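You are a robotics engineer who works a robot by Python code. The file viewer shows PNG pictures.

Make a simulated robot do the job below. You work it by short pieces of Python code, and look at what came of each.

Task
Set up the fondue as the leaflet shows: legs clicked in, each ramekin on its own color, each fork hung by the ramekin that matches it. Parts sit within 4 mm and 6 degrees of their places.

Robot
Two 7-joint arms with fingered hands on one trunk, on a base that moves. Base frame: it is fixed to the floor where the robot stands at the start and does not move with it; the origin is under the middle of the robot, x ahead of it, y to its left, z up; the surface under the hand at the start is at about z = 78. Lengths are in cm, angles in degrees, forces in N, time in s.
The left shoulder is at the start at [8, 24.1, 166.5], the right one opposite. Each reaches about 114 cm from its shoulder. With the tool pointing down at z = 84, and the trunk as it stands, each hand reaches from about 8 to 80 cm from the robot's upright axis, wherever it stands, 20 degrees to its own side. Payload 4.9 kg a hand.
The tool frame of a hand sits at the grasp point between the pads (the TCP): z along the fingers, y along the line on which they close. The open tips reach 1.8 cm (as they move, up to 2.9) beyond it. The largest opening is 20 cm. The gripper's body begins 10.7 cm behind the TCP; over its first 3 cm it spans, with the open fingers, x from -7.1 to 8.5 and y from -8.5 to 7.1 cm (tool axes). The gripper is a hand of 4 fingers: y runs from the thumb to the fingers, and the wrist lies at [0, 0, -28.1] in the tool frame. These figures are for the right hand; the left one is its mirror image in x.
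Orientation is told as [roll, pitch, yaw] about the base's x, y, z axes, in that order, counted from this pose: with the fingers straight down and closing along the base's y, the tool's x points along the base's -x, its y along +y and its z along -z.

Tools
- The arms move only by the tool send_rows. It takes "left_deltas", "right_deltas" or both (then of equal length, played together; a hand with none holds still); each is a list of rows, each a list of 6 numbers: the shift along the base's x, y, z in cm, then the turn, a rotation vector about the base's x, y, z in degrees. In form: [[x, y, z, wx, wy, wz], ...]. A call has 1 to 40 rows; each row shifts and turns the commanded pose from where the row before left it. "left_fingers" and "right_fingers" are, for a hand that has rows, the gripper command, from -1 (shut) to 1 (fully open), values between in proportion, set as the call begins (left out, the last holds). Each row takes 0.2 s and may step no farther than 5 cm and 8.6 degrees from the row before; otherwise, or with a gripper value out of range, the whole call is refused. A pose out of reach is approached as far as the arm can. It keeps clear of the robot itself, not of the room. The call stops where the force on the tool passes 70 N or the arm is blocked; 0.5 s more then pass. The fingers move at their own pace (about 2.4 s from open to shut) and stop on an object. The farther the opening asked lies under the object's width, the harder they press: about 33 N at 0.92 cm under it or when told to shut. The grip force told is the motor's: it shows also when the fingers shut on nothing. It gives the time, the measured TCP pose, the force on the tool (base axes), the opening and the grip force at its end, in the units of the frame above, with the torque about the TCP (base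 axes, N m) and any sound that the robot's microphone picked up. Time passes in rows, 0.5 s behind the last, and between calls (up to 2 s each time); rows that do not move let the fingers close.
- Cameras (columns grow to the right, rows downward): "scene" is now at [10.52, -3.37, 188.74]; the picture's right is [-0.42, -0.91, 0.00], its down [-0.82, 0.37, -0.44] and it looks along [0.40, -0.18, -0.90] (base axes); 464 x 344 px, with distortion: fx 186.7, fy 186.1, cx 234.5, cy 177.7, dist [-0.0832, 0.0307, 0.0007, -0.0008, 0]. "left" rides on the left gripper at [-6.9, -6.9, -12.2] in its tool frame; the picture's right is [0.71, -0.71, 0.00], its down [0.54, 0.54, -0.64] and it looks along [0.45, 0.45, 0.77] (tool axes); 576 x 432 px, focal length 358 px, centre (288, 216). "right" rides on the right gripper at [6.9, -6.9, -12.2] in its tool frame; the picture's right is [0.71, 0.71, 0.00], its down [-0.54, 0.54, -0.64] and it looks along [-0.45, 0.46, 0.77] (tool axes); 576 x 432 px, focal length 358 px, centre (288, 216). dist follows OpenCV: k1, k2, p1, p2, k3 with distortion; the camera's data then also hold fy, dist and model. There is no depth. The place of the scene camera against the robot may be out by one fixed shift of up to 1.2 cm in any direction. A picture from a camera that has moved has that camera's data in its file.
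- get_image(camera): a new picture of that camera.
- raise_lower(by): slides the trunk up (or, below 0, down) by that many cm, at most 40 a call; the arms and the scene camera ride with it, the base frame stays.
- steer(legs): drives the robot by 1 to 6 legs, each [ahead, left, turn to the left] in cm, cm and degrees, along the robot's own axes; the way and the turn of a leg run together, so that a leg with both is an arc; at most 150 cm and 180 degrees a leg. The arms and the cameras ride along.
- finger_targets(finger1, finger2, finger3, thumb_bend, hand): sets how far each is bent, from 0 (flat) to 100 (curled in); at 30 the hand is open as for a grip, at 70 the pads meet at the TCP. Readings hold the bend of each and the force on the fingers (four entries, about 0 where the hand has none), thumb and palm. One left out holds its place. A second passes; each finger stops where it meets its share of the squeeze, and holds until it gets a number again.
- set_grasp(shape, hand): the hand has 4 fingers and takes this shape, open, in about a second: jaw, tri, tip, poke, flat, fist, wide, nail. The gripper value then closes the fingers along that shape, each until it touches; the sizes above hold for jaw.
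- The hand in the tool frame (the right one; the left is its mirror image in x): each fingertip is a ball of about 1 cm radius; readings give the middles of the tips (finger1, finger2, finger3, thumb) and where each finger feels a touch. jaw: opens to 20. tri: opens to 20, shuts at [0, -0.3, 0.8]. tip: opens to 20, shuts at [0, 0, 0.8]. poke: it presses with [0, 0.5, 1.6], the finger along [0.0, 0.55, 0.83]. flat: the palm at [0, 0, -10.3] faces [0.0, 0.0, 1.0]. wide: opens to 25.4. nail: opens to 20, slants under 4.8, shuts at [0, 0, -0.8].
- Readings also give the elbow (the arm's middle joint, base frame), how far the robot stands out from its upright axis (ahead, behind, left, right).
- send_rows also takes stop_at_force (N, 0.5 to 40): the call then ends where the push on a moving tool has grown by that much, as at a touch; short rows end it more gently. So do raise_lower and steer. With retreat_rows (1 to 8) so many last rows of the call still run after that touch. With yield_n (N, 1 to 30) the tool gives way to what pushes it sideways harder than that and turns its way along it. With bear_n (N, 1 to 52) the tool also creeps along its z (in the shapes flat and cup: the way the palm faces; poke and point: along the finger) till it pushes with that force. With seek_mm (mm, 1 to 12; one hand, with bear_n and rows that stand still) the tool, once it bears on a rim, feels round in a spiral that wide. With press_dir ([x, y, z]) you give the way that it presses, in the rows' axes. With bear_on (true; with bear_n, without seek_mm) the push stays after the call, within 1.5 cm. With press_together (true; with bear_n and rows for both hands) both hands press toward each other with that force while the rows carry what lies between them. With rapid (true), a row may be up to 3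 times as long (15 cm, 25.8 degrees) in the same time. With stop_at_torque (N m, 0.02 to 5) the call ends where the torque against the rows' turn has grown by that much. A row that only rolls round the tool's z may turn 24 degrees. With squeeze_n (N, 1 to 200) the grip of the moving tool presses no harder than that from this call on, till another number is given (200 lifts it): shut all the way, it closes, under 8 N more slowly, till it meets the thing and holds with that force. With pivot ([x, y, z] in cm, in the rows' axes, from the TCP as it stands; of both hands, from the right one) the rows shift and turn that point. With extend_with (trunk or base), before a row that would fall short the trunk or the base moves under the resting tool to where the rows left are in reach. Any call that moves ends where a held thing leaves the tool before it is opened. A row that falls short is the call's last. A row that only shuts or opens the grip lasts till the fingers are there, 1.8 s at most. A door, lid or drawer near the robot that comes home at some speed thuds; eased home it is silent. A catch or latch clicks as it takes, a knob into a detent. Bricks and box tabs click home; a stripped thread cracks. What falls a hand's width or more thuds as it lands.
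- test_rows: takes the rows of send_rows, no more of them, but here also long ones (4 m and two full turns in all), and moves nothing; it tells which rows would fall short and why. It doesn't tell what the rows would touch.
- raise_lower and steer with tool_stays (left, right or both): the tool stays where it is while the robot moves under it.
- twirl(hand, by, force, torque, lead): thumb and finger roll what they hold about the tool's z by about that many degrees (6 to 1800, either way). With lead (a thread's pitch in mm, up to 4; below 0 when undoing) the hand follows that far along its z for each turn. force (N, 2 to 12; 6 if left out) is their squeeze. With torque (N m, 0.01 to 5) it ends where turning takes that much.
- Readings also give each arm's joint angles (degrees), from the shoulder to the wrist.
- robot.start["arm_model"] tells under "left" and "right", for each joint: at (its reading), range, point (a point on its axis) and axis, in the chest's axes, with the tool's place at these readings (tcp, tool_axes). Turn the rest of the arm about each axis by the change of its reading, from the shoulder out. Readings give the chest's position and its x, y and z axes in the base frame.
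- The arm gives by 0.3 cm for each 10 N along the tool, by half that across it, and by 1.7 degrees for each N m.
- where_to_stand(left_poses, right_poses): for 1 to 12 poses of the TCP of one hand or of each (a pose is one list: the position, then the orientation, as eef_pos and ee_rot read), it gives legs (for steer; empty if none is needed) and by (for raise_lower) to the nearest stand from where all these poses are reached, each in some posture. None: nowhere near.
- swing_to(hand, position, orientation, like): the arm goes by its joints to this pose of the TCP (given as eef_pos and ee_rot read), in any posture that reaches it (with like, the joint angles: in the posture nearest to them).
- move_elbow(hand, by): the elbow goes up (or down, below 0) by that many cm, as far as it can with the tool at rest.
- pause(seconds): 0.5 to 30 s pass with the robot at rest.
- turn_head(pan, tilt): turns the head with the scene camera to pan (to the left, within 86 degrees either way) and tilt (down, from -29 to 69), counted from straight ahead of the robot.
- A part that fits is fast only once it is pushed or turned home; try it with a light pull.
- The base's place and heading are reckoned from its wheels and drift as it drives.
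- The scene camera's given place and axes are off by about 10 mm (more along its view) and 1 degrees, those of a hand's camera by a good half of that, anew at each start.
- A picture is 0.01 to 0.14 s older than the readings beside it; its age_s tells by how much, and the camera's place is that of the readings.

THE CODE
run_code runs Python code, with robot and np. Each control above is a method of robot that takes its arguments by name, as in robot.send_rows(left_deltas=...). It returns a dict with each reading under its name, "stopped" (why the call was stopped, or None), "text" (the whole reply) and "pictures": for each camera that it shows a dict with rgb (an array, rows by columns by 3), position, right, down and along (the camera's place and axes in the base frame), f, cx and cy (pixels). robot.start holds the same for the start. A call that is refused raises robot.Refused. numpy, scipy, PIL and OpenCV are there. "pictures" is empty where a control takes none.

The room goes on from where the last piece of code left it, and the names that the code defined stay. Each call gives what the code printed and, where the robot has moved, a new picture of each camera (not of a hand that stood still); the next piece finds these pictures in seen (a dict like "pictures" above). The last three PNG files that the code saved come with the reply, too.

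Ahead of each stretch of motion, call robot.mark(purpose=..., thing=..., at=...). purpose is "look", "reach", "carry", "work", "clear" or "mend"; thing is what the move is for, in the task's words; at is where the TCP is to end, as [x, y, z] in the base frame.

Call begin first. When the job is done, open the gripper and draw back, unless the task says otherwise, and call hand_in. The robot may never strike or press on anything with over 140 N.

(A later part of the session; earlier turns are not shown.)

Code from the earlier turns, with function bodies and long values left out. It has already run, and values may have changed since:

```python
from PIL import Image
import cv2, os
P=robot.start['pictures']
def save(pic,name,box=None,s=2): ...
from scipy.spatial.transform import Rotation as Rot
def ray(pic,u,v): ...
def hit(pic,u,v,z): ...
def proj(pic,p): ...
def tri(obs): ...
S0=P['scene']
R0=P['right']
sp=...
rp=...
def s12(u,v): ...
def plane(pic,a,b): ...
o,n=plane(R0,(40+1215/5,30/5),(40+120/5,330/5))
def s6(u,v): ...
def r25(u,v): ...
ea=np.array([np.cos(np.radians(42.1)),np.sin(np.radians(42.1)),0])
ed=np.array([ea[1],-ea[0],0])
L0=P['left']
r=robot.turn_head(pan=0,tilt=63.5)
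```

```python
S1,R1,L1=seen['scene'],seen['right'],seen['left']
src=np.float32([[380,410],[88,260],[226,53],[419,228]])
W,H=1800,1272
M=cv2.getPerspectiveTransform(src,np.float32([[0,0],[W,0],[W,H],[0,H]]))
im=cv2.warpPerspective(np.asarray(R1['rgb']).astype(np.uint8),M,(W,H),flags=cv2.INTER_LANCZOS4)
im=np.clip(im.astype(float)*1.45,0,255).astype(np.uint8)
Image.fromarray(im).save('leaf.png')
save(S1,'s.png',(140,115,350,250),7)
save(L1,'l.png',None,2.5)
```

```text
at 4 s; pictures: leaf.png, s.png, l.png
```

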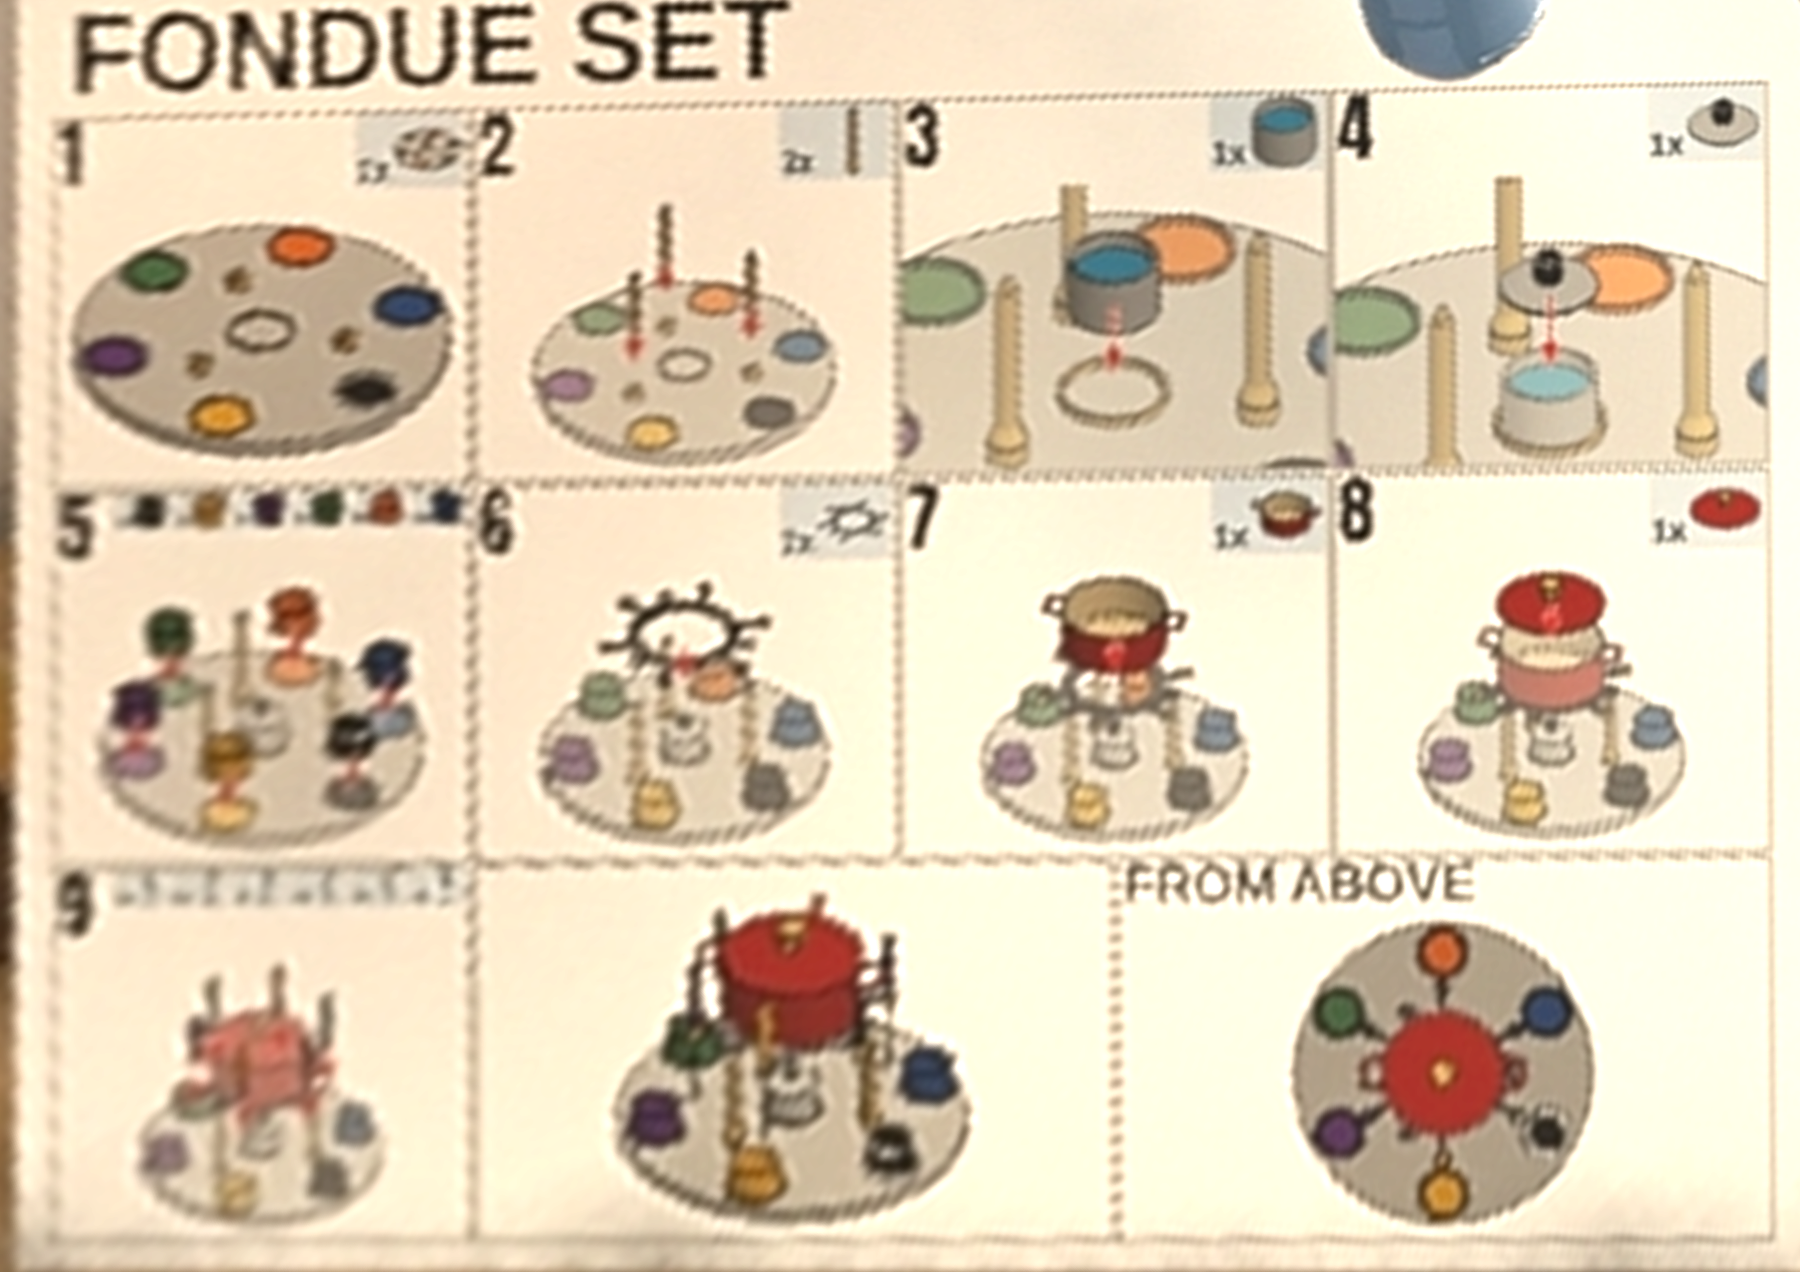

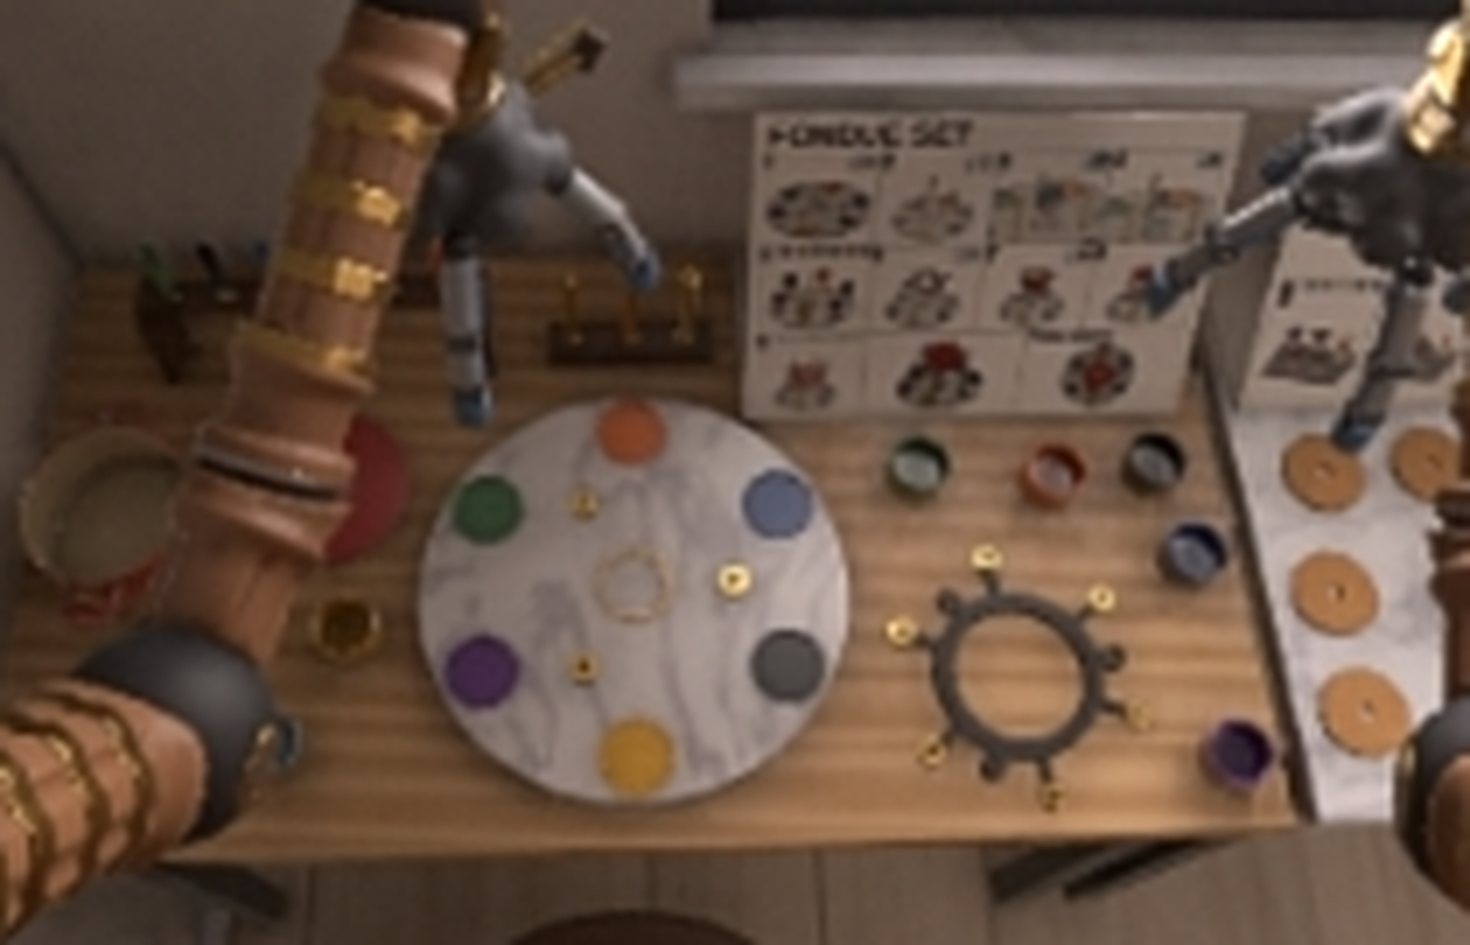

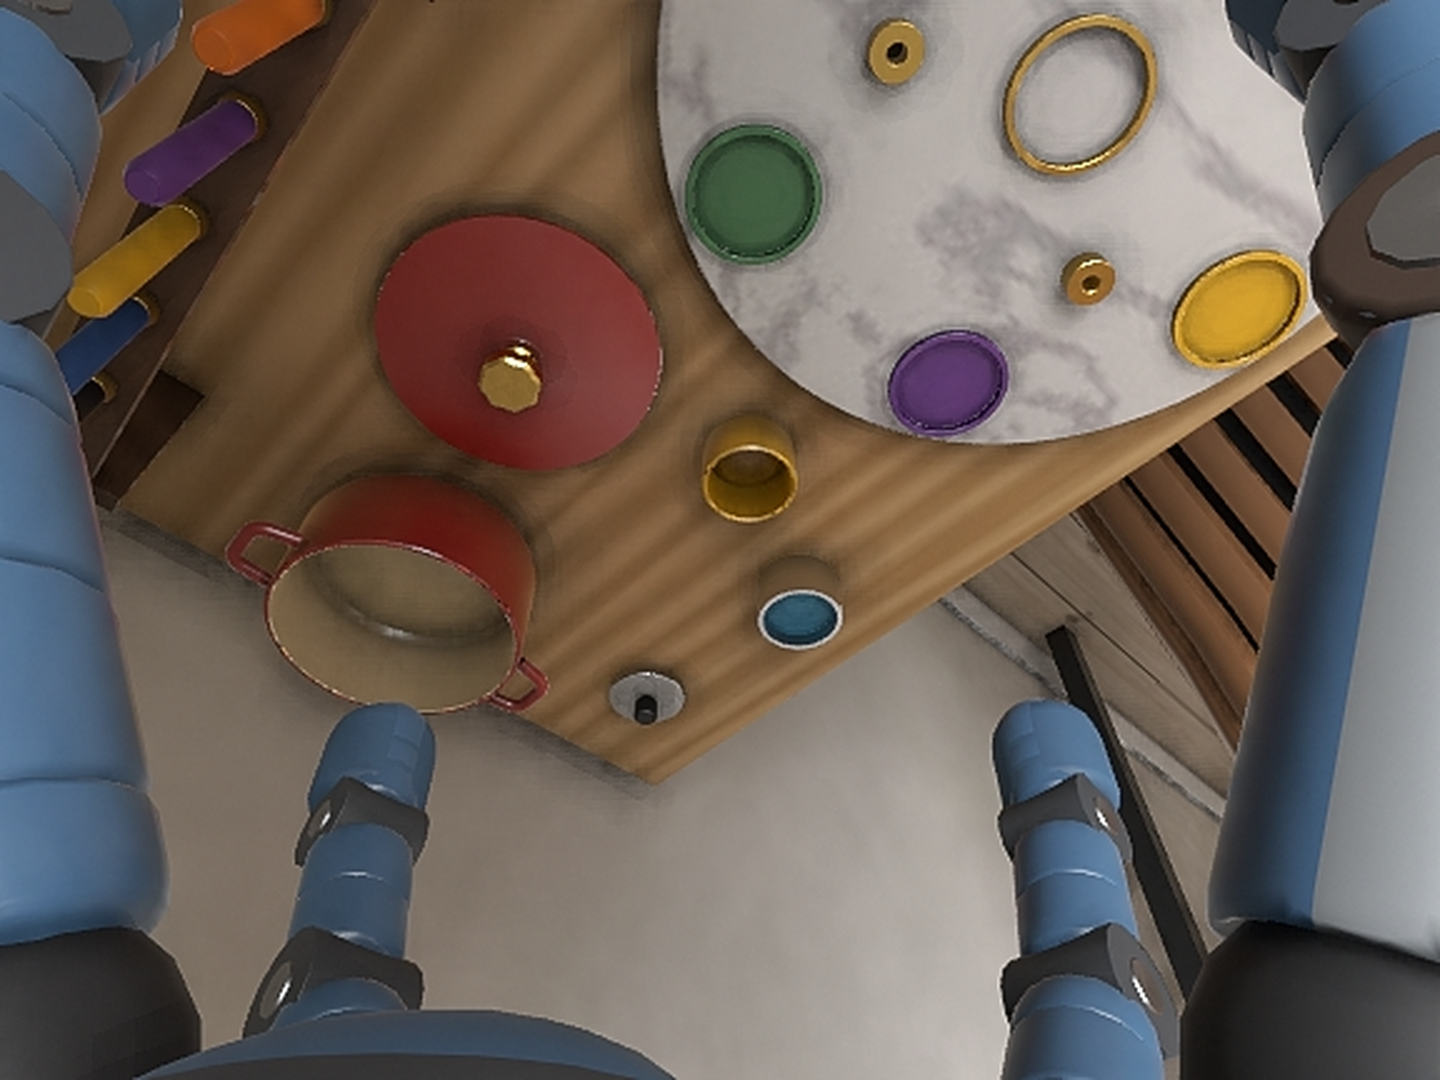

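```python
from scipy.optimize import least_squares
from scipy.ndimage import map_coordinates, gaussian_filter
from PIL import ImageDraw
YAW0=-47.0; ORG=np.array([23.18,7.47,0.])
RW=Rot.from_euler('z',YAW0,degrees=True).as_matrix()
def toW(p): return (np.array(p,float)-ORG)@RW
def toB(p): return RW@np.array(p,float)+ORG
PICS={}
CORR={'left':np.zeros(6),'right':np.zeros(6),'scene':np.zeros(6)}
BASE0=np.zeros(3)
def addpic(name,pic,cam,old=False):
    d=dict(pic);d['cam']=cam;d['old']=old;d['name']=name
    A=np.stack([pic['right'],pic['down'],pic['along']],1).astype(float)
    U,_,Vt=np.linalg.svd(A);A=U@Vt
    d['A']=RW.T@A;d['o']=toW(pic['position']);d['rgb']=np.asarray(pic['rgb']).astype(np.uint8)
    PICS[name]=d;return d
def cam(name,corr=None,base0=None,ex=None):
    d=PICS[name];c=(corr or CORR)[d['cam']]
    A=d['A'];o=d['o']+A@c[:3];A=A@Rot.from_rotvec(np.radians(c[3:])).as_matrix()
    e=d.get('ex') if ex is None else ex
    if e is not None:
        o=o+e[:3];A=Rot.from_rotvec(np.radians(e[3:])).as_matrix()@A
    if d['old']:
        b=BASE0 if base0 is None else base0
        Q=Rot.from_euler('z',b[2],degrees=True).as_matrix();A=Q@A;o=Q@o+np.array([b[0],b[1],0])
    q={'position':o,'right':A[:,0],'down':A[:,1],'along':A[:,2],'f':d['f'],'cx':d['cx']-.5,'cy':d['cy']-.5,'rgb':d['rgb']}
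    if 'dist' in d: q['dist']=d['dist'];q['fy']=d['fy']
    return q
addpic('S0',S0,'scene',True);addpic('R0',R0,'right',True);addpic('S1',S1,'scene');addpic('R1',R1,'right');addpic('L1',L1,'left')
def rays(c,uv):
    uv=np.atleast_2d(np.array(uv,float))
    if 'dist' in c:
        K=np.array([[c['f'],0,c['cx']],[0,c['fy'],c['cy']],[0,0,1.]])
        xy=cv2.undistortPoints(uv[:,None,:],K,np.array(c['dist'],float))[:,0]
    else: xy=(uv-[c['cx'],c['cy']])/c['f']
    return xy[:,:1]*c['right']+xy[:,1:]*c['down']+c['along']
def hits(c,uv,z):
    d=rays(c,uv);return c['position']+d*((z-c['position'][2])/d[:,2:])
def circle3(cen,r,n=72,a0=0,a1=360):
    t=np.radians(np.linspace(a0,a1,n,endpoint=False));return np.array(cen)+r*np.stack([np.cos(t),np.sin(t),0*t],1)
def fitc(name,cen,r,w=4,n=72,fixr=False,a0=0,a1=360,sign=0,it=3):
    c=cam(name);img=c['rgb'].astype(float);cen=np.array(cen,float)
    for k in range(it):
        p=proj(c,circle3(cen,r,n,a0,a1));p2=proj(c,circle3(cen,r*1.01,n,a0,a1))
        tg=proj(c,circle3(cen,r,n,a0+.5,a1+.5))-p;nn=np.stack([tg[:,1],-tg[:,0]],1);nn/=np.linalg.norm(nn,axis=1)[:,None]
        nn*=np.sign(((p2-p)*nn).sum(1))[:,None]
        ww=max(w/(k+1),1.5);s=np.arange(-ww-1,ww+1.01,.25)
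        q=p[:,None,:]+nn[:,None,:]*s[None,:,None]
        ok=((q[...,0]>1)&(q[...,0]<img.shape[1]-2)&(q[...,1]>1)&(q[...,1]<img.shape[0]-2)).all(1)
        v=np.stack([map_coordinates(img[...,j],[q[...,1],q[...,0]],order=1,mode='nearest') for j in range(3)],-1)
        dv=v[:,6:]-v[:,:-6];g=np.linalg.norm(dv,axis=-1) if sign==0 else sign*dv.sum(-1)
        ss=s[3:-3];i=g.argmax(1);e=p+nn*ss[i][:,None];e=e[ok]
        if len(e)<8: return None
        X=hits(c,e,cen[2])[:,:2]
        f=lambda x:np.linalg.norm(X-x[:2],axis=1)-(r if fixr else x[2])
        sol=least_squares(f,[cen[0],cen[1],r],loss='cauchy',f_scale=.04)
        cen[:2]=sol.x[:2];r=r if fixr else sol.x[2]
    return dict(c=cen,r=r,uv=proj(c,cen)[0],e=e,res=np.median(np.abs(sol.fun)))
def show(name,fn,box=None,s=3,pts=(),curves=(),gain=1):
    c=cam(name);im=Image.fromarray(np.clip(c['rgb']*float(gain),0,255).astype(np.uint8))
    if box is None: box=(0,0,im.width,im.height)
    box=tuple(int(b) for b in box)
    im=im.crop(box);im=im.resize((int(im.width*s),int(im.height*s)),Image.BICUBIC);d=ImageDraw.Draw(im)
    T=lambda uv:((uv[0]+.5-box[0])*s,(uv[1]+.5-box[1])*s)
    for cv in curves:
        cv=np.array(cv);uv=proj(c,cv) if cv.shape[1]==3 else cv
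        for x in uv:
            a,b=T(x);d.rectangle([a-.5,b-.5,a+.5,b+.5],fill=(0,255,255))
    for p in pts:
        uv=proj(c,p)[0] if len(p)==3 else p
        a,b=T(uv);d.line([a-5,b,a+5,b],fill=(0,255,0));d.line([a,b-5,a,b+5],fill=(0,255,0))
    if fn: im.save(fn)
    return im
def s7(u,v): return 140+u/7-.5,115+v/7-.5
g1=dict(center=(632,585),green=(488,510),orange=(631,432),blue=(777,504),black=(788,665),yellow=(636,756),purple=(482,671),s1=(584,503),s2=(734,580),s3=(583,667),gram=(918,465),oram=(1053,473),kram=(1154,462),bram=(1193,552),pram=(1239,753),yram=(344,628),ring=(1017,678),leafBL=(743,415),leafBR=(1178,412),leg3b=(573,335),leg2b=(631,333),leg1b=(688,331),tabFR=(1298,825))
for k,uv in g1.items(): print(k,hits(cam('S1'),s7(*uv),78)[0])
```

```text
center [51.16  2.43 78.  ]
green [58.49 15.77 78.  ]
orange [66.54  2.67 78.  ]
blue [ 59.08 -10.88  78.  ]
black [ 43.72 -11.26  78.  ]
yellow [35.76  1.94 78.  ]
purple [43.19 15.43 78.  ]
s1 [59.19  6.94 78.  ]
s2 [51.63 -6.73 78.  ]
s3 [43.56  6.63 78.  ]
gram [ 63.05 -24.3   78.  ]
oram [ 62.2  -37.02  78.  ]
kram [ 63.33 -46.9   78.  ]
bram [ 54.16 -49.04  78.  ]
pram [ 35.58 -49.87  78.  ]
yram [47.07 27.94 78.  ]
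ring [ 42.43 -31.27  78.  ]
leafBL [68.35 -7.99 78.  ]
leafBR [ 68.69 -50.19  78.  ]
leg3b [77.26  8.5  78.  ]
leg2b [77.49  2.79 78.  ]
leg1b [77.71 -2.83 78.  ]
tabFR [ 29.39 -53.86  78.  ]
at 4 s; pictures: none, as the robot has not moved
```

```python
OBS={}
def ob(name,key,uv,sig=None):
    OBS[(name,key)]=(np.array(uv,float),sig or (0.25 if PICS[name]['cam']=='scene' else 0.4))
def obc(name,key,uv,z,r,w=4,**kw):
    cen=hits(cam(name),uv,z)[0];f=fitc(name,cen,r,w,**kw)
    if f is None: print(name,key,'fail');return
    ob(name,key,f['uv']);print(name,key,f['c'],round(f['r'],2),round(f['res'],3),f['uv']-np.array(uv));return f
cur={}
def many(name,lst,conv):
    cur[name]=[]
    for key,uv,z,r in lst:
        f=obc(name,key,conv(*uv),z,r,w=2 if PICS[name]['cam']=='scene' else 4)
        if f: cur[name].append(f['e'])
pads=['green','orange','blue','black','yellow','purple']
many('S1',[(k,g1[k],79,3.2) for k in pads],s7)
many('S0',[(k,sp[k],79,3.2) for k in pads],s6)
many('R0',[(k,rp[k],79,3.2) for k in ['green','orange','yellow','purple']]+[('center',rp['center'],79,3.4)],r25)
many('L1',[('green',(753,194),79,3.2),('purple',(948,383),79,3.2),('yellow',(1238,309),79,3.2),('center',(1080,94),79,3.4)],r25)
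many('R1',[('blue',(463,192),79,3.2),('orange',(461,258),79,3.2),('green',(534,270),79,3.2),('center',(547,210),79,3.4)],lambda u,v:(u,v))
show('R0','a.png',(260,0,576,220),4,curves=cur['R0'])
show('L1','b.png',(260,0,540,190),5,curves=cur['L1'])
show('R1','c.png',(400,0,576,330),4,curves=cur['R1'])
```

```text
S1 green [57.98 15.61 79.  ] 3.3 0.003 [0.02 0.12]
S1 orange [65.87  2.65 79.  ] 3.4 0.17 [-0.01  0.23]
S1 blue [ 58.47 -10.77  79.  ] 3.37 0.161 [-0.    0.25]
S1 black [ 43.36 -11.14  79.  ] 3.28 0.007 [-0.03  0.11]
S1 yellow [35.41  1.92 79.  ] 3.32 0.141 [0.01 0.21]
S1 purple [42.82 15.25 79.  ] 3.28 0.002 [0.06 0.12]
S0 green [57.85 13.9  79.  ] 3.3 0.004 [0.01 0.15]
S0 orange [65.05  0.63 79.  ] 3.28 0.18 [0.06 0.18]
S0 blue [ 57.52 -12.49  79.  ] 3.3 0.005 [-0.03  0.18]
S0 black [ 42.4  -12.55  79.  ] 3.27 0.004 [-0.17  0.06]
S0 yellow [34.92  0.74 79.  ] 3.3 0.007 [0.13 0.01]
S0 purple [42.55 13.93 79.  ] 3.29 0.004 [0.03 0.14]
R0 green [57.92 12.28 79.  ] 3.46 0.043 [0.27 0.81]
R0 orange [65.76 -1.15 79.  ] 3.02 0.03 [-0.24  1.85]
R0 yellow [34.56 -1.29 79.  ] 3.21 0.064 [-1.3  1.2]
R0 purple [42.34 12.19 79.  ] 3.42 0.047 [-0.49  0.41]
R0 center [50.43 -1.25 79.  ] 3.2 0.061 [-2.7   1.05]
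L1 green [58.33 13.41 79.  ] 3.41 0.026 [0.05 1.62]
L1 purple [42.95 12.82 79.  ] 3.39 0.039 [-0.1   0.62]
L1 yellow [35.72 -0.77 79.  ] 3.16 0.058 [-0.43  0.76]
L1 center [51.24 -0.17 79.  ] 3.22 0.078 [-2.28  1.13]
R1 blue [ 58.55 -11.56  79.  ] 3.51 0.045 [-0.19  0.48]
R1 orange [65.94  2.06 79.  ] 3.42 0.053 [ 0.12 -1.38]
R1 green [57.74 15.42 79.  ] 3.47 0.048 [-0.29 -0.38]
R1 center [50.38  1.59 79.  ] 3.41 0.06 [-0.66 -0.49]
at 4 s; pictures: a.png, b.png, c.png
```

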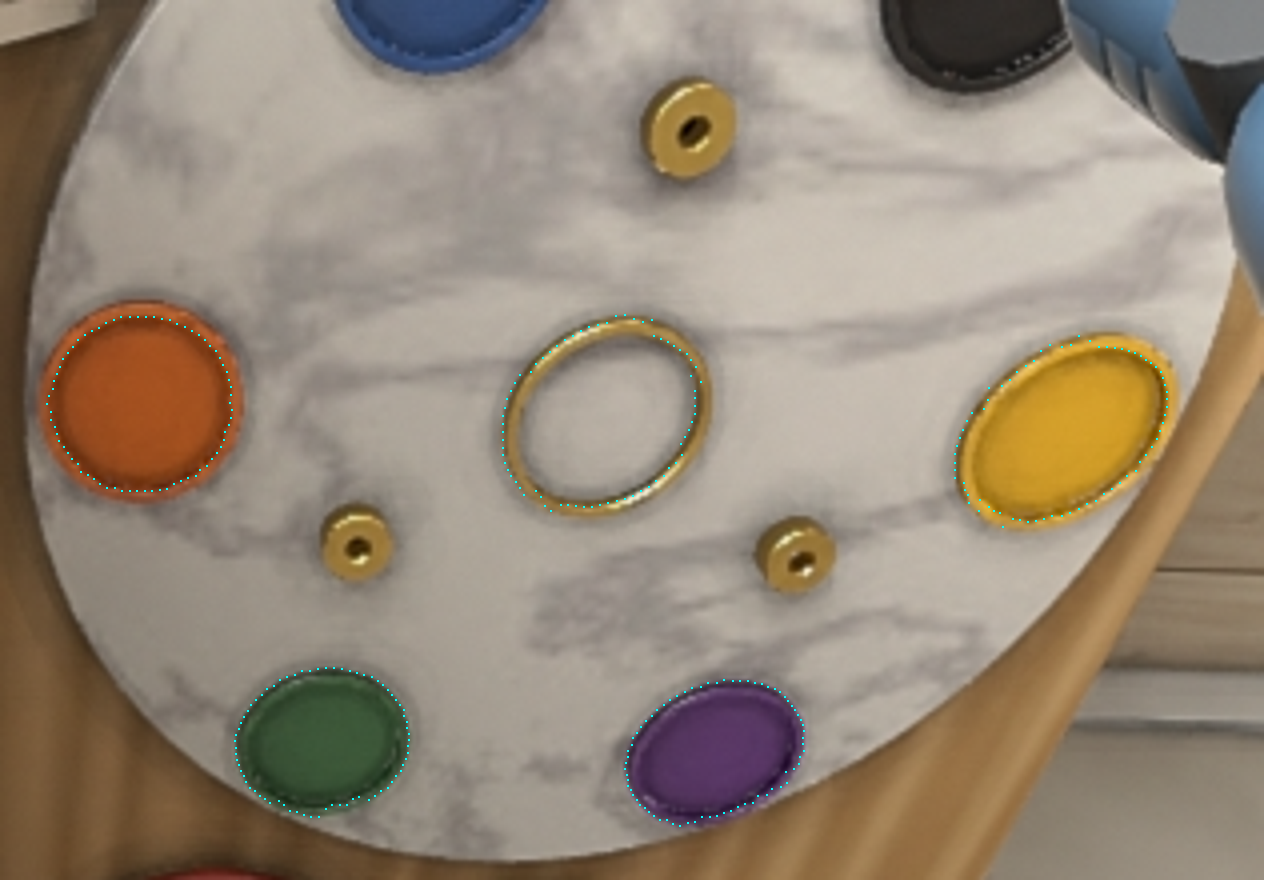

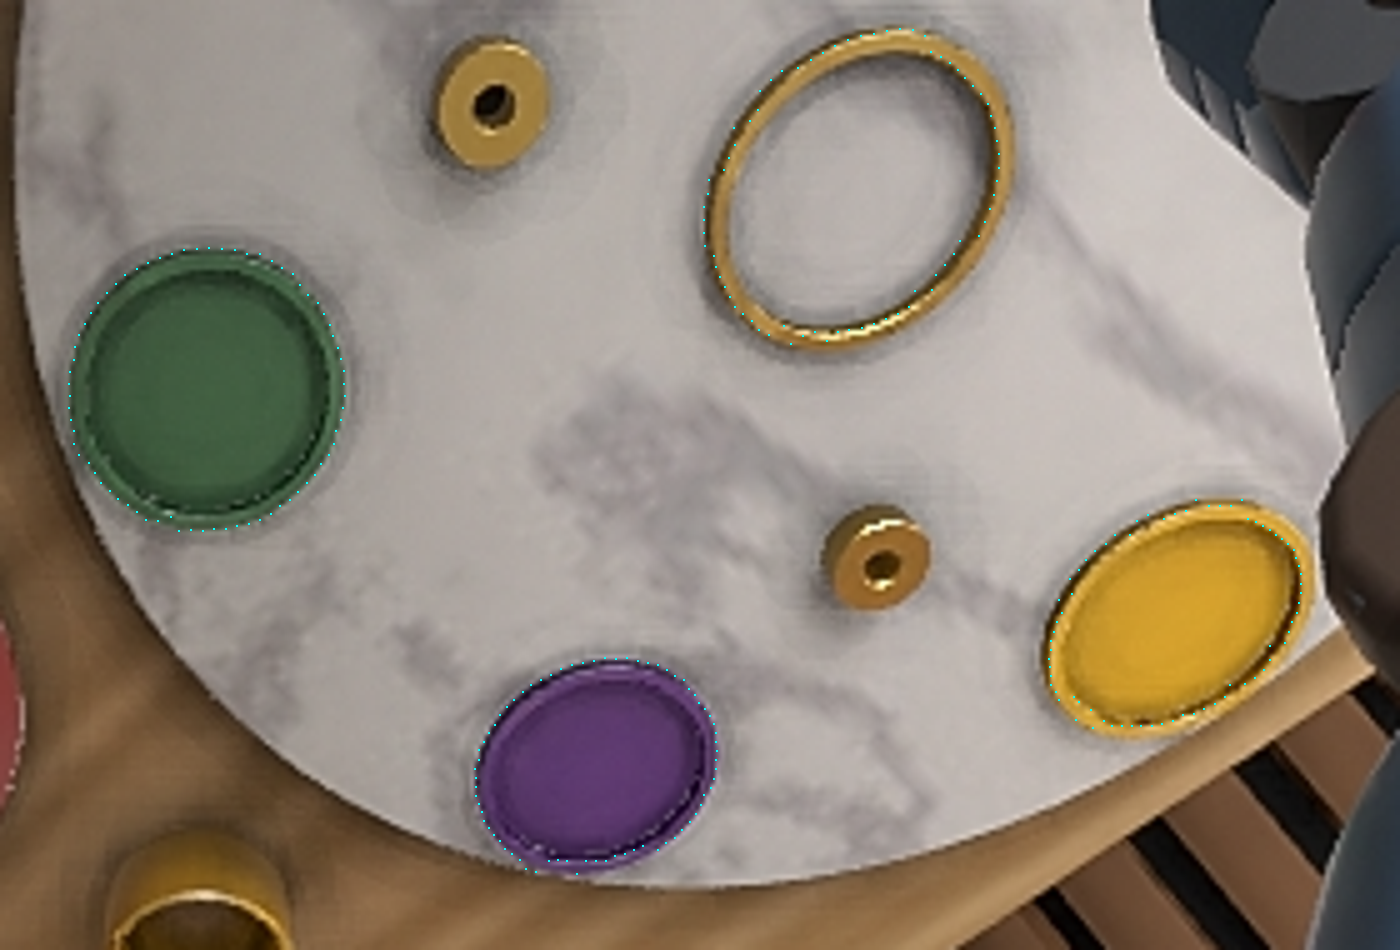

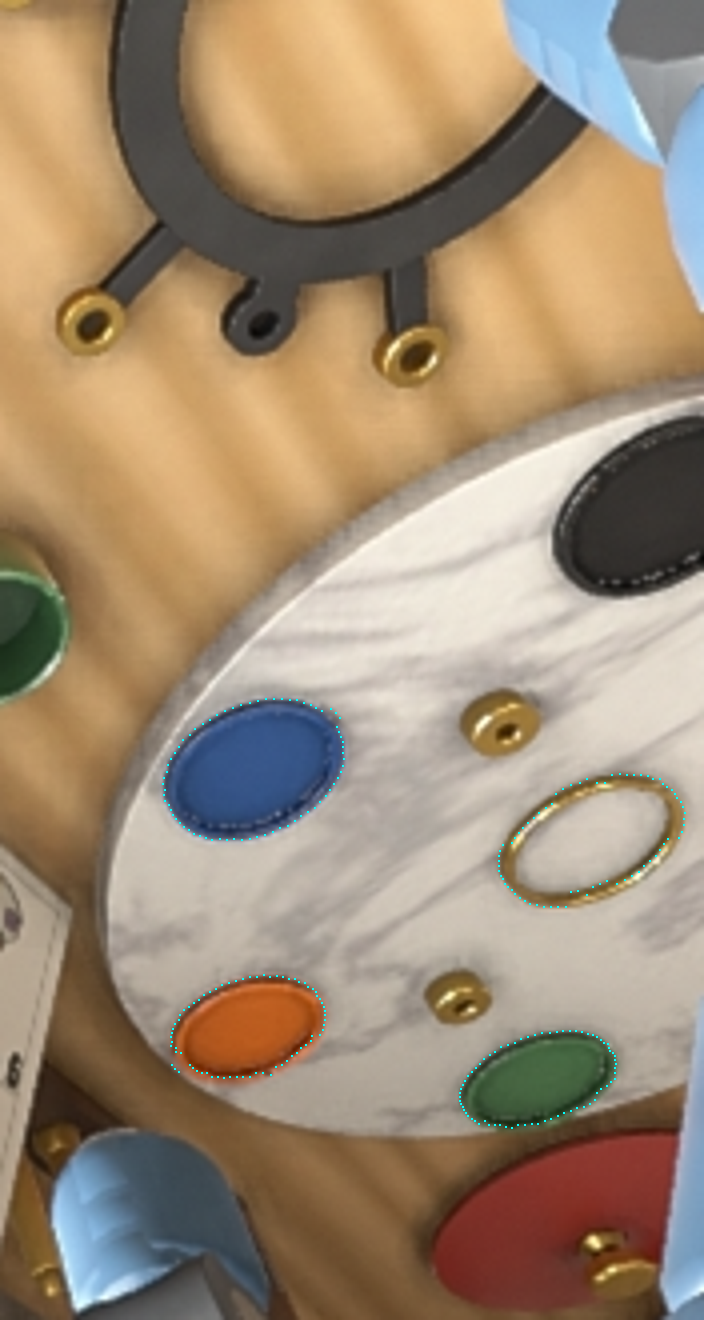

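```python
def feat(img,mode):
    img=img.astype(float)
    if mode=='sat': return ((img.max(2)-img.min(2))/(img.max(2)+25))[...,None]*255
    if mode=='chr': return ((img.max(2)-img.min(2)))[...,None]
    if mode=='dark': return -img.mean(2)[...,None]
    if mode=='bright': return img.mean(2)[...,None]
    if mode=='hue': return img/(img.sum(2)[...,None]+30)*400
    return img
def fitc(name,cen,r,w=4,n=72,fixr=False,a0=0,a1=360,mode='rgb',it=3):
    c=cam(name);img=feat(c['rgb'],mode);cen=np.array(cen,float)
    pxcm=np.linalg.norm(cen-c['position'])/c['f']
    for k in range(it):
        p=proj(c,circle3(cen,r,n,a0,a1));p2=proj(c,circle3(cen,r*1.01,n,a0,a1))
        tg=proj(c,circle3(cen,r,n,a0+.5,a1+.5))-p;nn=np.stack([tg[:,1],-tg[:,0]],1);nn/=np.linalg.norm(nn,axis=1)[:,None]
        nn*=np.sign(((p2-p)*nn).sum(1))[:,None]
        ww=max(w/(k+1),1.5);s=np.arange(-ww-1,ww+1.01,.125)
        q=p[:,None,:]+nn[:,None,:]*s[None,:,None]
        ok=((q[...,0]>0)&(q[...,0]<img.shape[1]-1)&(q[...,1]>0)&(q[...,1]<img.shape[0]-1)).all(1)
        v=np.stack([map_coordinates(img[...,j],[q[...,1],q[...,0]],order=1,mode='nearest') for j in range(img.shape[2])],-1)
        dv=v[:,12:]-v[:,:-12];g=np.linalg.norm(dv,axis=-1) if img.shape[2]>1 else -dv[...,0]
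        ss=s[6:-6];i=g.argmax(1);e=p+nn*ss[i][:,None];e=e[ok]
        if len(e)<8: return None
        X=hits(c,e,cen[2])[:,:2]
        f=lambda x:np.linalg.norm(X-x[:2],axis=1)-(r if fixr else x[2])
        sol=least_squares(f,[cen[0],cen[1],r],loss='soft_l1',f_scale=.5*pxcm)
        sol=least_squares(f,sol.x,loss='cauchy',f_scale=.6*pxcm)
        cen[:2]=sol.x[:2];r=r if fixr else sol.x[2]
    return dict(c=cen,r=r,uv=proj(c,cen)[0],e=e,res=np.median(np.abs(sol.fun))/pxcm)
def many(name,lst,conv):
    cur[name]=[]
    for key,uv,z,r in lst:
        f=obc(name,key,conv(*uv),z,r,w=2 if PICS[name]['cam']=='scene' else 4,mode='dark' if key=='black' else ('sat' if PICS[name]['cam']!='scene' else 'rgb'))
        if f: cur[name].append(f['e'])
many('S1',[(k,g1[k],80,3.3) for k in pads],s7)
many('S0',[(k,sp[k],80,3.3) for k in pads],s6)
many('R0',[(k,rp[k],80,3.35) for k in ['green','orange','yellow','purple']]+[('center',rp['center'],80,3.4)],r25)
many('L1',[('green',(753,194),80,3.35),('purple',(948,383),80,3.35),('yellow',(1238,309),80,3.35),('center',(1080,94),80,3.4)],r25)
many('R1',[('blue',(463,192),80,3.35),('orange',(461,258),80,3.35),('green',(534,270),80,3.35),('center',(547,210),80,3.4)],lambda u,v:(u,v))
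def cv_(box,s): return lambda u,v:(box[0]+u/s-.5,box[1]+v/s-.5)
c=cv_((260,0),4)
for k,uv in dict(s1=(358,547),s2=(695,131),s3=(801,563)).items(): ob('R0',k,c(*uv))
c=cv_((260,0),5)
for k,uv in dict(s1=(495,106),s3=(882,569)).items(): ob('L1',k,c(*uv))
c=cv_((400,0),4)
for k,uv in dict(s1=(462,1005),s2=(508,733)).items(): ob('R1',k,c(*uv))
PT={}
PLATE=np.array([50.5,1.5,80,0,15.2,8.8,80.8])
ANG=dict(orange=0,green=60,purple=120,yellow=180,black=240,blue=300,s1=30,s3=150,s2=270)
def platept(k,pl):
    if k=='center': return np.array([pl[0],pl[1],pl[2]])
    a=np.radians(ANG[k]+pl[3]);r,z=(pl[5],pl[6]) if k[0]=='s' else (pl[4],pl[2])
    return np.array([pl[0]+r*np.cos(a),pl[1]+r*np.sin(a),z])
PRI=[]
def ba(verbose=True,exs=(0.04,0.06)):
    global BASE0,PLATE
    keys=sorted({k for n,k in OBS if k not in ANG and k!='center' and sum(1 for n2,k2 in OBS if k2==k)>1})
    names=sorted({n for n,k in OBS})
    for k in keys:
        if k not in PT: PT[k]=tri([(cam(n),*OBS[(n,k2)][0]) for n,k2 in OBS if k2==k])[0]
    x0=np.concatenate([CORR['left'],CORR['right'],CORR['scene'],BASE0,PLATE]+[PT[k] for k in keys]+[PICS[n].get('ex',np.zeros(6)) for n in names])
    items={n:[(k,*OBS[(n2,k)]) for n2,k in OBS if n2==n and (k in keys or k in ANG or k=='center')] for n in names}
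    def un(x):
        return dict(left=x[:6],right=x[6:12],scene=x[12:18]),x[18:21],x[21:28],{k:x[28+3*i:31+3*i] for i,k in enumerate(keys)},{n:x[28+3*len(keys)+6*i:34+3*len(keys)+6*i] for i,n in enumerate(names)}
    def f(x,rep=False):
        co,b0,pl,pt,ex=un(x);res=[]
        for n in names:
            res.append(ex[n]/np.array([exs[0]]*3+[exs[1]]*3))
            if not items[n]: continue
            c=cam(n,co,b0,ex[n]);X=np.array([pt[k] if k in pt else platept(k,pl) for k,_,_ in items[n]])
            e=proj(c,X)-np.array([uv for _,uv,_ in items[n]])
            if rep: print(n,'rms',round(float(np.sqrt((e**2).mean())),2),{k:np.round(ee,1).tolist() for (k,_,_),ee in zip(items[n],e) if np.abs(ee).max()>1.0})
            res.append((e/np.array([s for _,_,s in items[n]])[:,None]).ravel())
        res+= [co['left']/np.array([.35]*3+[.4]*3),co['right']/np.array([.35]*3+[.4]*3),co['scene']/np.array([.9]*3+[.7]*3),b0/np.array([1.5,1.5,2])]
        for g in PRI: res.append(np.atleast_1d(g(co,pl,pt)))
        return np.concatenate(res)
    sol=least_squares(f,x0,loss='soft_l1',f_scale=2,x_scale='jac')
    co,BASE0,PLATE,pt,ex=un(sol.x)
    CORR.update(co);PT.update(pt)
    for n in names: PICS[n]['ex']=ex[n]
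    sd=np.sqrt(np.diag(np.linalg.pinv(sol.jac.T@sol.jac)));sco,sb,spl,spt,_=un(sd)
    if verbose:
        f(sol.x,True)
        for k in co: print(k,co[k],'+-',sco[k])
        print('base0',BASE0,'plate',PLATE,'+-',spl)
        for k in keys: print(k,pt[k],spt[k])
ba()
```

```text
S1 green [57.57 15.45 80.  ] 3.28 0.131 [0.04 0.09]
S1 orange [65.39  2.55 80.  ] 3.39 0.257 [0.1  0.21]
S1 blue [ 58.07 -10.69  80.  ] 3.34 0.145 [0.01 0.2 ]
S1 black [ 43.1  -11.04  80.  ] 3.27 0.125 [-0.04  0.05]
S1 yellow [34.89  1.87 80.  ] 3.47 0.306 [0.04 0.72]
S1 purple [42.53 15.17 80.  ] 3.28 0.124 [-0.04  0.12]
S0 green [57.29 13.6  80.  ] 3.27 0.133 [0.01 0.2 ]
S0 orange [64.42  0.44 80.  ] 3.26 0.242 [0.08 0.24]
S0 blue [ 56.95 -12.51  80.  ] 3.25 0.137 [-0.08  0.22]
S0 black [ 41.99 -12.54  80.  ] 3.23 0.127 [-0.25  0.06]
S0 yellow [34.15  0.7  80.  ] 3.55 0.375 [-0.34  0.57]
S0 purple [42.17 13.58 80.  ] 3.21 0.135 [0.15 0.15]
R0 green [58.13 11.61 80.  ] 3.31 0.242 [0.25 0.99]
R0 orange [65.82 -1.6  80.  ] 3.39 0.233 [-0.38  1.55]
R0 yellow [35.18 -1.67 80.  ] 3.4 0.257 [-0.71  1.42]
R0 purple [42.85 11.54 80.  ] 3.27 0.248 [-0.38  0.61]
R0 center [50.46 -1.6  80.  ] 3.41 0.34 [-0.27  1.52]
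L1 green [58.59 13.19 80.  ] 3.3 0.127 [0.07 1.74]
L1 purple [43.54 12.62 80.  ] 3.3 0.322 [-0.04  0.78]
L1 yellow [36.41 -0.68 80.  ] 3.35 0.334 [-0.01  1.17]
L1 center [51.45 -0.19 80.  ] 3.35 0.184 [-0.43  2.  ]
R1 blue [ 58.48 -12.5   80.  ] 3.34 0.24 [-0.26  0.58]
R1 orange [65.7   0.88 80.  ] 3.34 0.183 [ 0.28 -1.18]
R1 green [57.67 13.93 80.  ] 3.31 0.171 [-0.16 -0.29]
R1 center [50.47  0.54 80.  ] 3.43 0.46 [-0.21  0.15]
L1 rms 0.16 {}
R0 rms 0.18 {}
R1 rms 0.15 {}
S0 rms 0.18 {}
S1 rms 0.16 {}
left [ 0.18  0.19 -0.1  -0.32  0.1   0.35] +- [0.31 0.29 0.27 0.31 0.27 0.27]
right [-0.17  0.01  0.28 -0.27 -0.11  0.01] +- [0.31 0.28 0.29 0.19 0.2  0.22]
scene [ 0.94 -0.4   0.21  0.21  0.68 -0.53] +- [0.81 0.72 0.59 0.35 0.39 0.31]
base0 [-0.01 -0.11  1.6 ] plate [51.02 -0.18 80.59  1.61 15.07  8.74 81.43] +- [0.27 0.3  0.43 0.25 0.1  0.06 0.42]
at 4 s; pictures: none, as the robot has not moved
```

```python
show('R0','a.png',(170,15,260,200),7,gain=1.6)
show('S1','b.png',(195,110,275,180),14,gain=1.8)
show('R1','c.png',(330,200,450,432),5,gain=1.4)
```

```text
at 4 s; pictures: a.png, b.png, c.png
```

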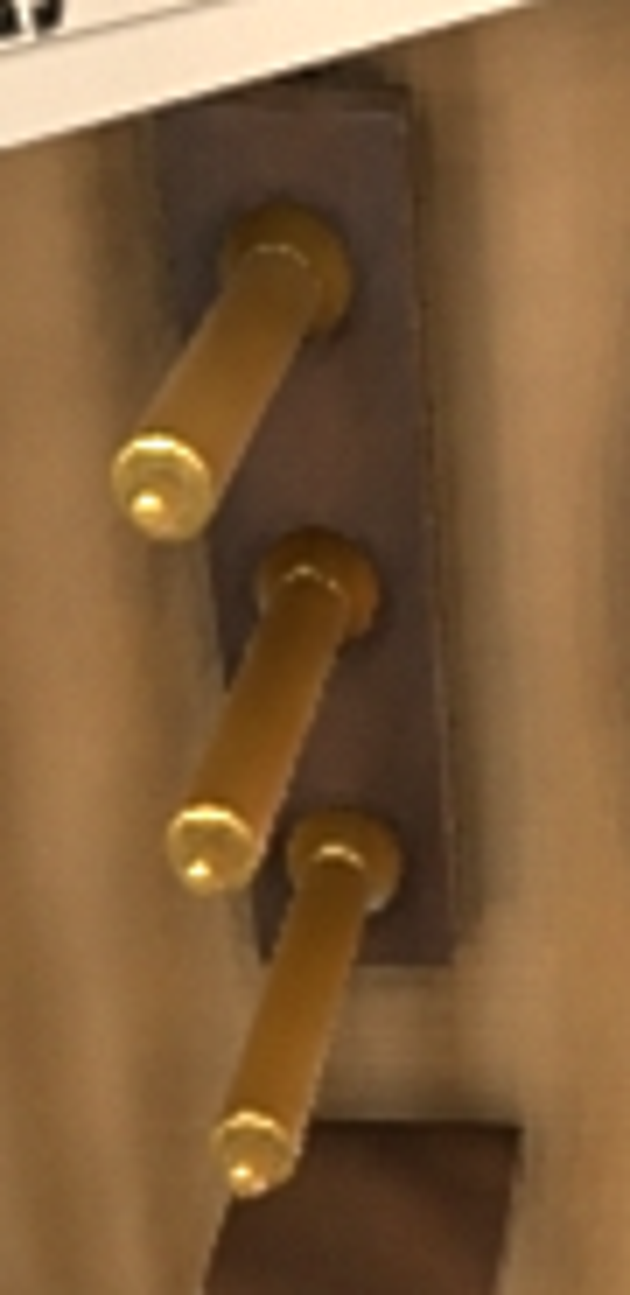

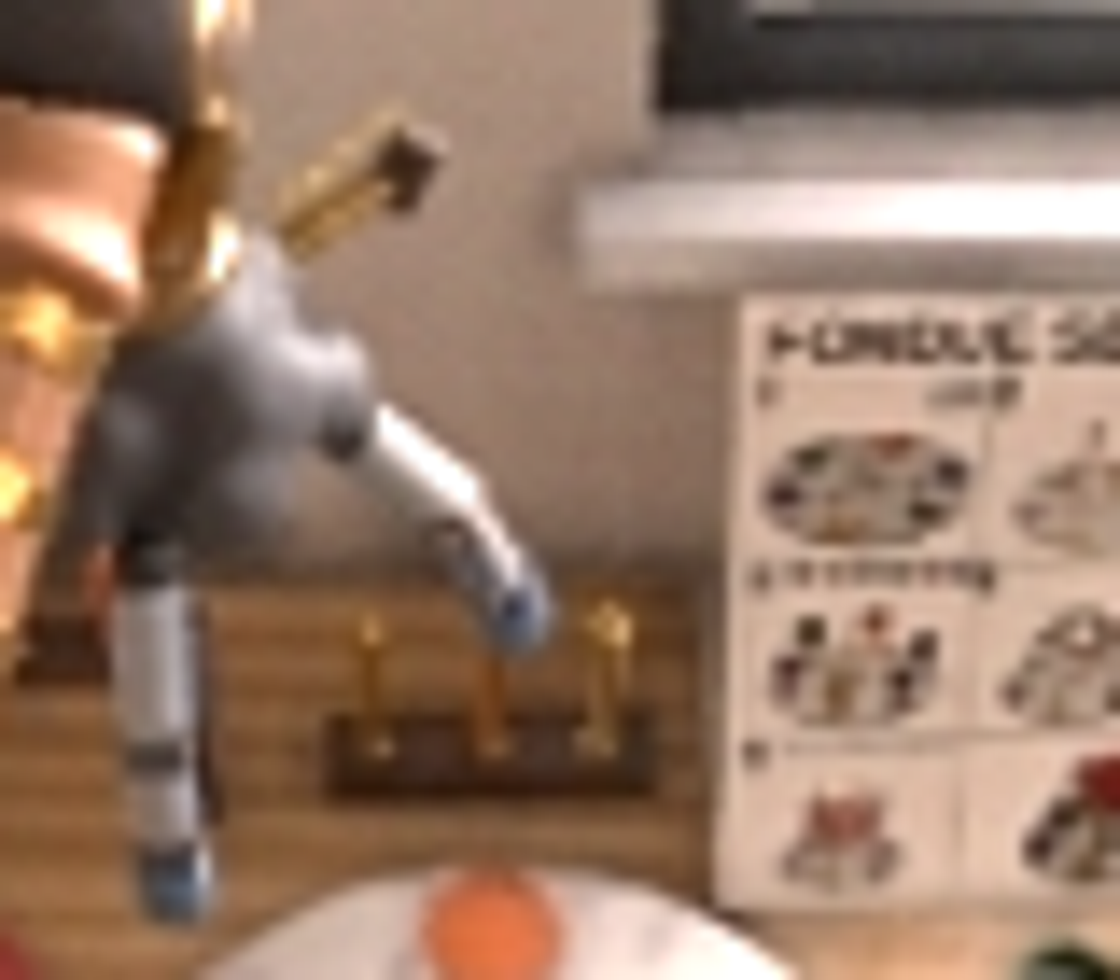

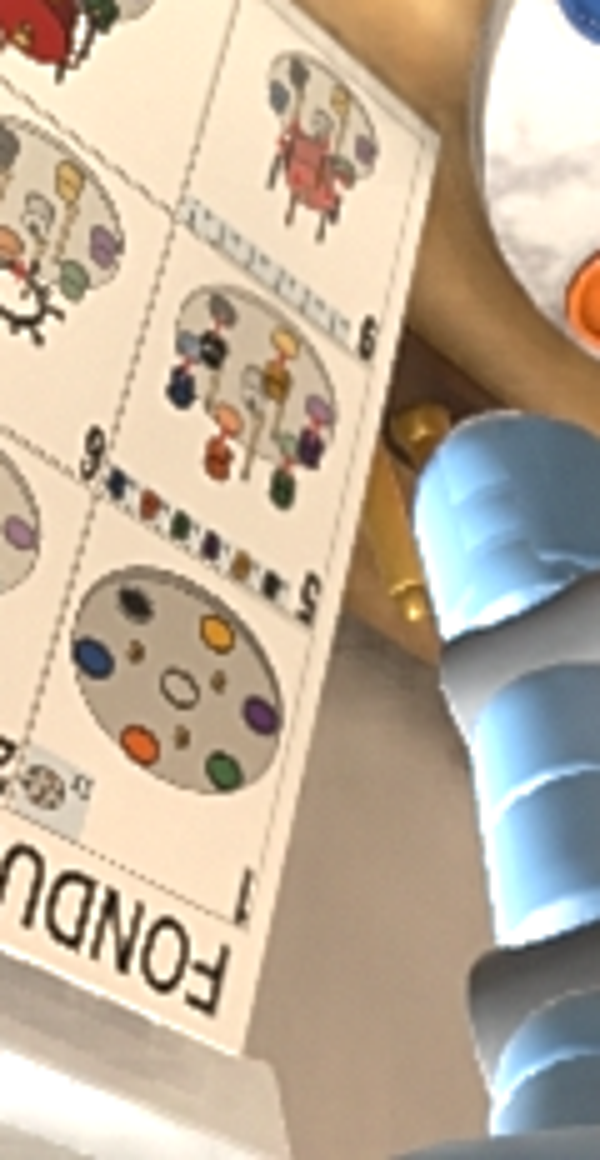

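```python
a=cv_((170,15),7);b=cv_((195,110),14);c=cv_((330,200),5)
ob('R0','leg1tip',a(146,512),.7);ob('R0','leg2tip',a(198,876),.7);ob('R0','leg3tip',a(241,1182),.7)
ob('S1','leg1tip',b(608,612),.7);ob('S1','leg3tip',b(371,620),.7);ob('R1','leg1tip',c(414,616),.7)
ob('R1','leafBL',c(438,135),.7);ob('S1','leafBL',b(716,908),.5);ob('R0','leafBL',(40+1218/5-.5,27/5-.5),1.)
ob('R1','leafTL',c(243,1053),.7);ob('S1','leafTL',b(742,293),.5)
ob('R1','sillLo',c(272,1066),2);ob('S1','sillLo',b(584,294),1)
ob('R1','leafBR',(226,53),1);ob('S1','leafBR',s7(1178,412),.5)
ob('R1','leafTR',(88,260),1);ob('S1','leafTR',s7(1246,114),.5)
ba()
for k,uv in dict(f1=(288,268),f2=(320,587),f3=(345,862)).items(): print(k,[hits(cam('R0'),a(*uv),z)[0] for z in (79,80,81)])
for k,uv in dict(t1=(163,487),t2=(211,848),t3=(253,1150)).items(): print(k,[hits(cam('R0'),a(*uv),z)[0] for z in (88,89,90)])
print([hits(cam('S1'),b(580,240),z)[0] for z in (98,100,102,104)])
print([hits(cam('S1'),b(580,180),z)[0] for z in (98,100,102,104)])
print(hits(cam('S1'),b(400,580),78))
```

```text
L1 rms 0.16 {}
R0 rms 0.19 {}
R1 rms 0.21 {}
S0 rms 0.21 {}
S1 rms 0.44 {'leafTR': [-0.4, 1.7]}
left [ 0.08  0.18 -0.1  -0.32  0.04  0.39] +- [0.3  0.29 0.27 0.31 0.27 0.27]
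right [-0.17  0.09  0.23 -0.24 -0.17  0.03] +- [0.31 0.29 0.28 0.18 0.2  0.22]
scene [ 1.88 -0.23  0.78  0.29  0.21 -0.24] +- [0.89 0.71 0.59 0.35 0.42 0.28]
base0 [ 0.05 -0.06  1.6 ] plate [51.09 -0.07 80.55  1.54 15.07  8.75 81.4 ] +- [0.27 0.29 0.43 0.25 0.1  0.06 0.42]
leafBL [ 68.3  -10.09  78.85] [0.3  0.31 0.48]
leafBR [ 69.12 -51.65  79.6 ] [0.43 0.34 0.91]
leafTL [ 82.84 -10.01 104.95] [0.39 0.43 0.37]
leafTR [ 83.83 -51.46 103.54] [0.73 0.35 0.56]
leg1tip [76.6  -4.93 91.78] [0.32 0.33 0.43]
leg3tip [76.22  5.77 92.13] [0.37 0.55 0.73]
sillLo [ 85.67  -3.71 102.73] [0.58 0.68 0.51]
f1 [array([76.85, -4.44, 79.  ]), array([76.66, -4.73, 80.  ]), array([76.47, -5.02, 81.  ])]
f2 [array([76.68,  1.28, 79.  ]), array([76.5 ,  0.87, 80.  ]), array([76.32,  0.45, 81.  ])]
f3 [array([76.57,  7.05, 79.  ]), array([76.39,  6.51, 80.  ]), array([76.21,  5.97, 81.  ])]
t1 [array([77.26, -3.85, 88.  ]), array([77.02, -4.23, 89.  ]), array([76.78, -4.61, 90.  ])]
t2 [array([77.12,  2.06, 88.  ]), array([76.88,  1.53, 89.  ]), array([76.65,  0.99, 90.  ])]
t3 [array([76.95,  8.03, 88.  ]), array([76.72,  7.33, 89.  ]), array([76.48,  6.63, 90.  ])]
[array([92.5 , -3.57, 98.  ]), array([ 90.7 ,  -3.54, 100.  ]), array([ 88.91,  -3.51, 102.  ]), array([ 87.12,  -3.48, 104.  ])]
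[array([96.1 , -3.58, 98.  ]), array([ 94.23,  -3.55, 100.  ]), array([ 92.36,  -3.52, 102.  ]), array([ 90.48,  -3.49, 104.  ])]
[[87.72  5.35 78.  ]]
at 4 s; pictures: none, as the robot has not moved
```

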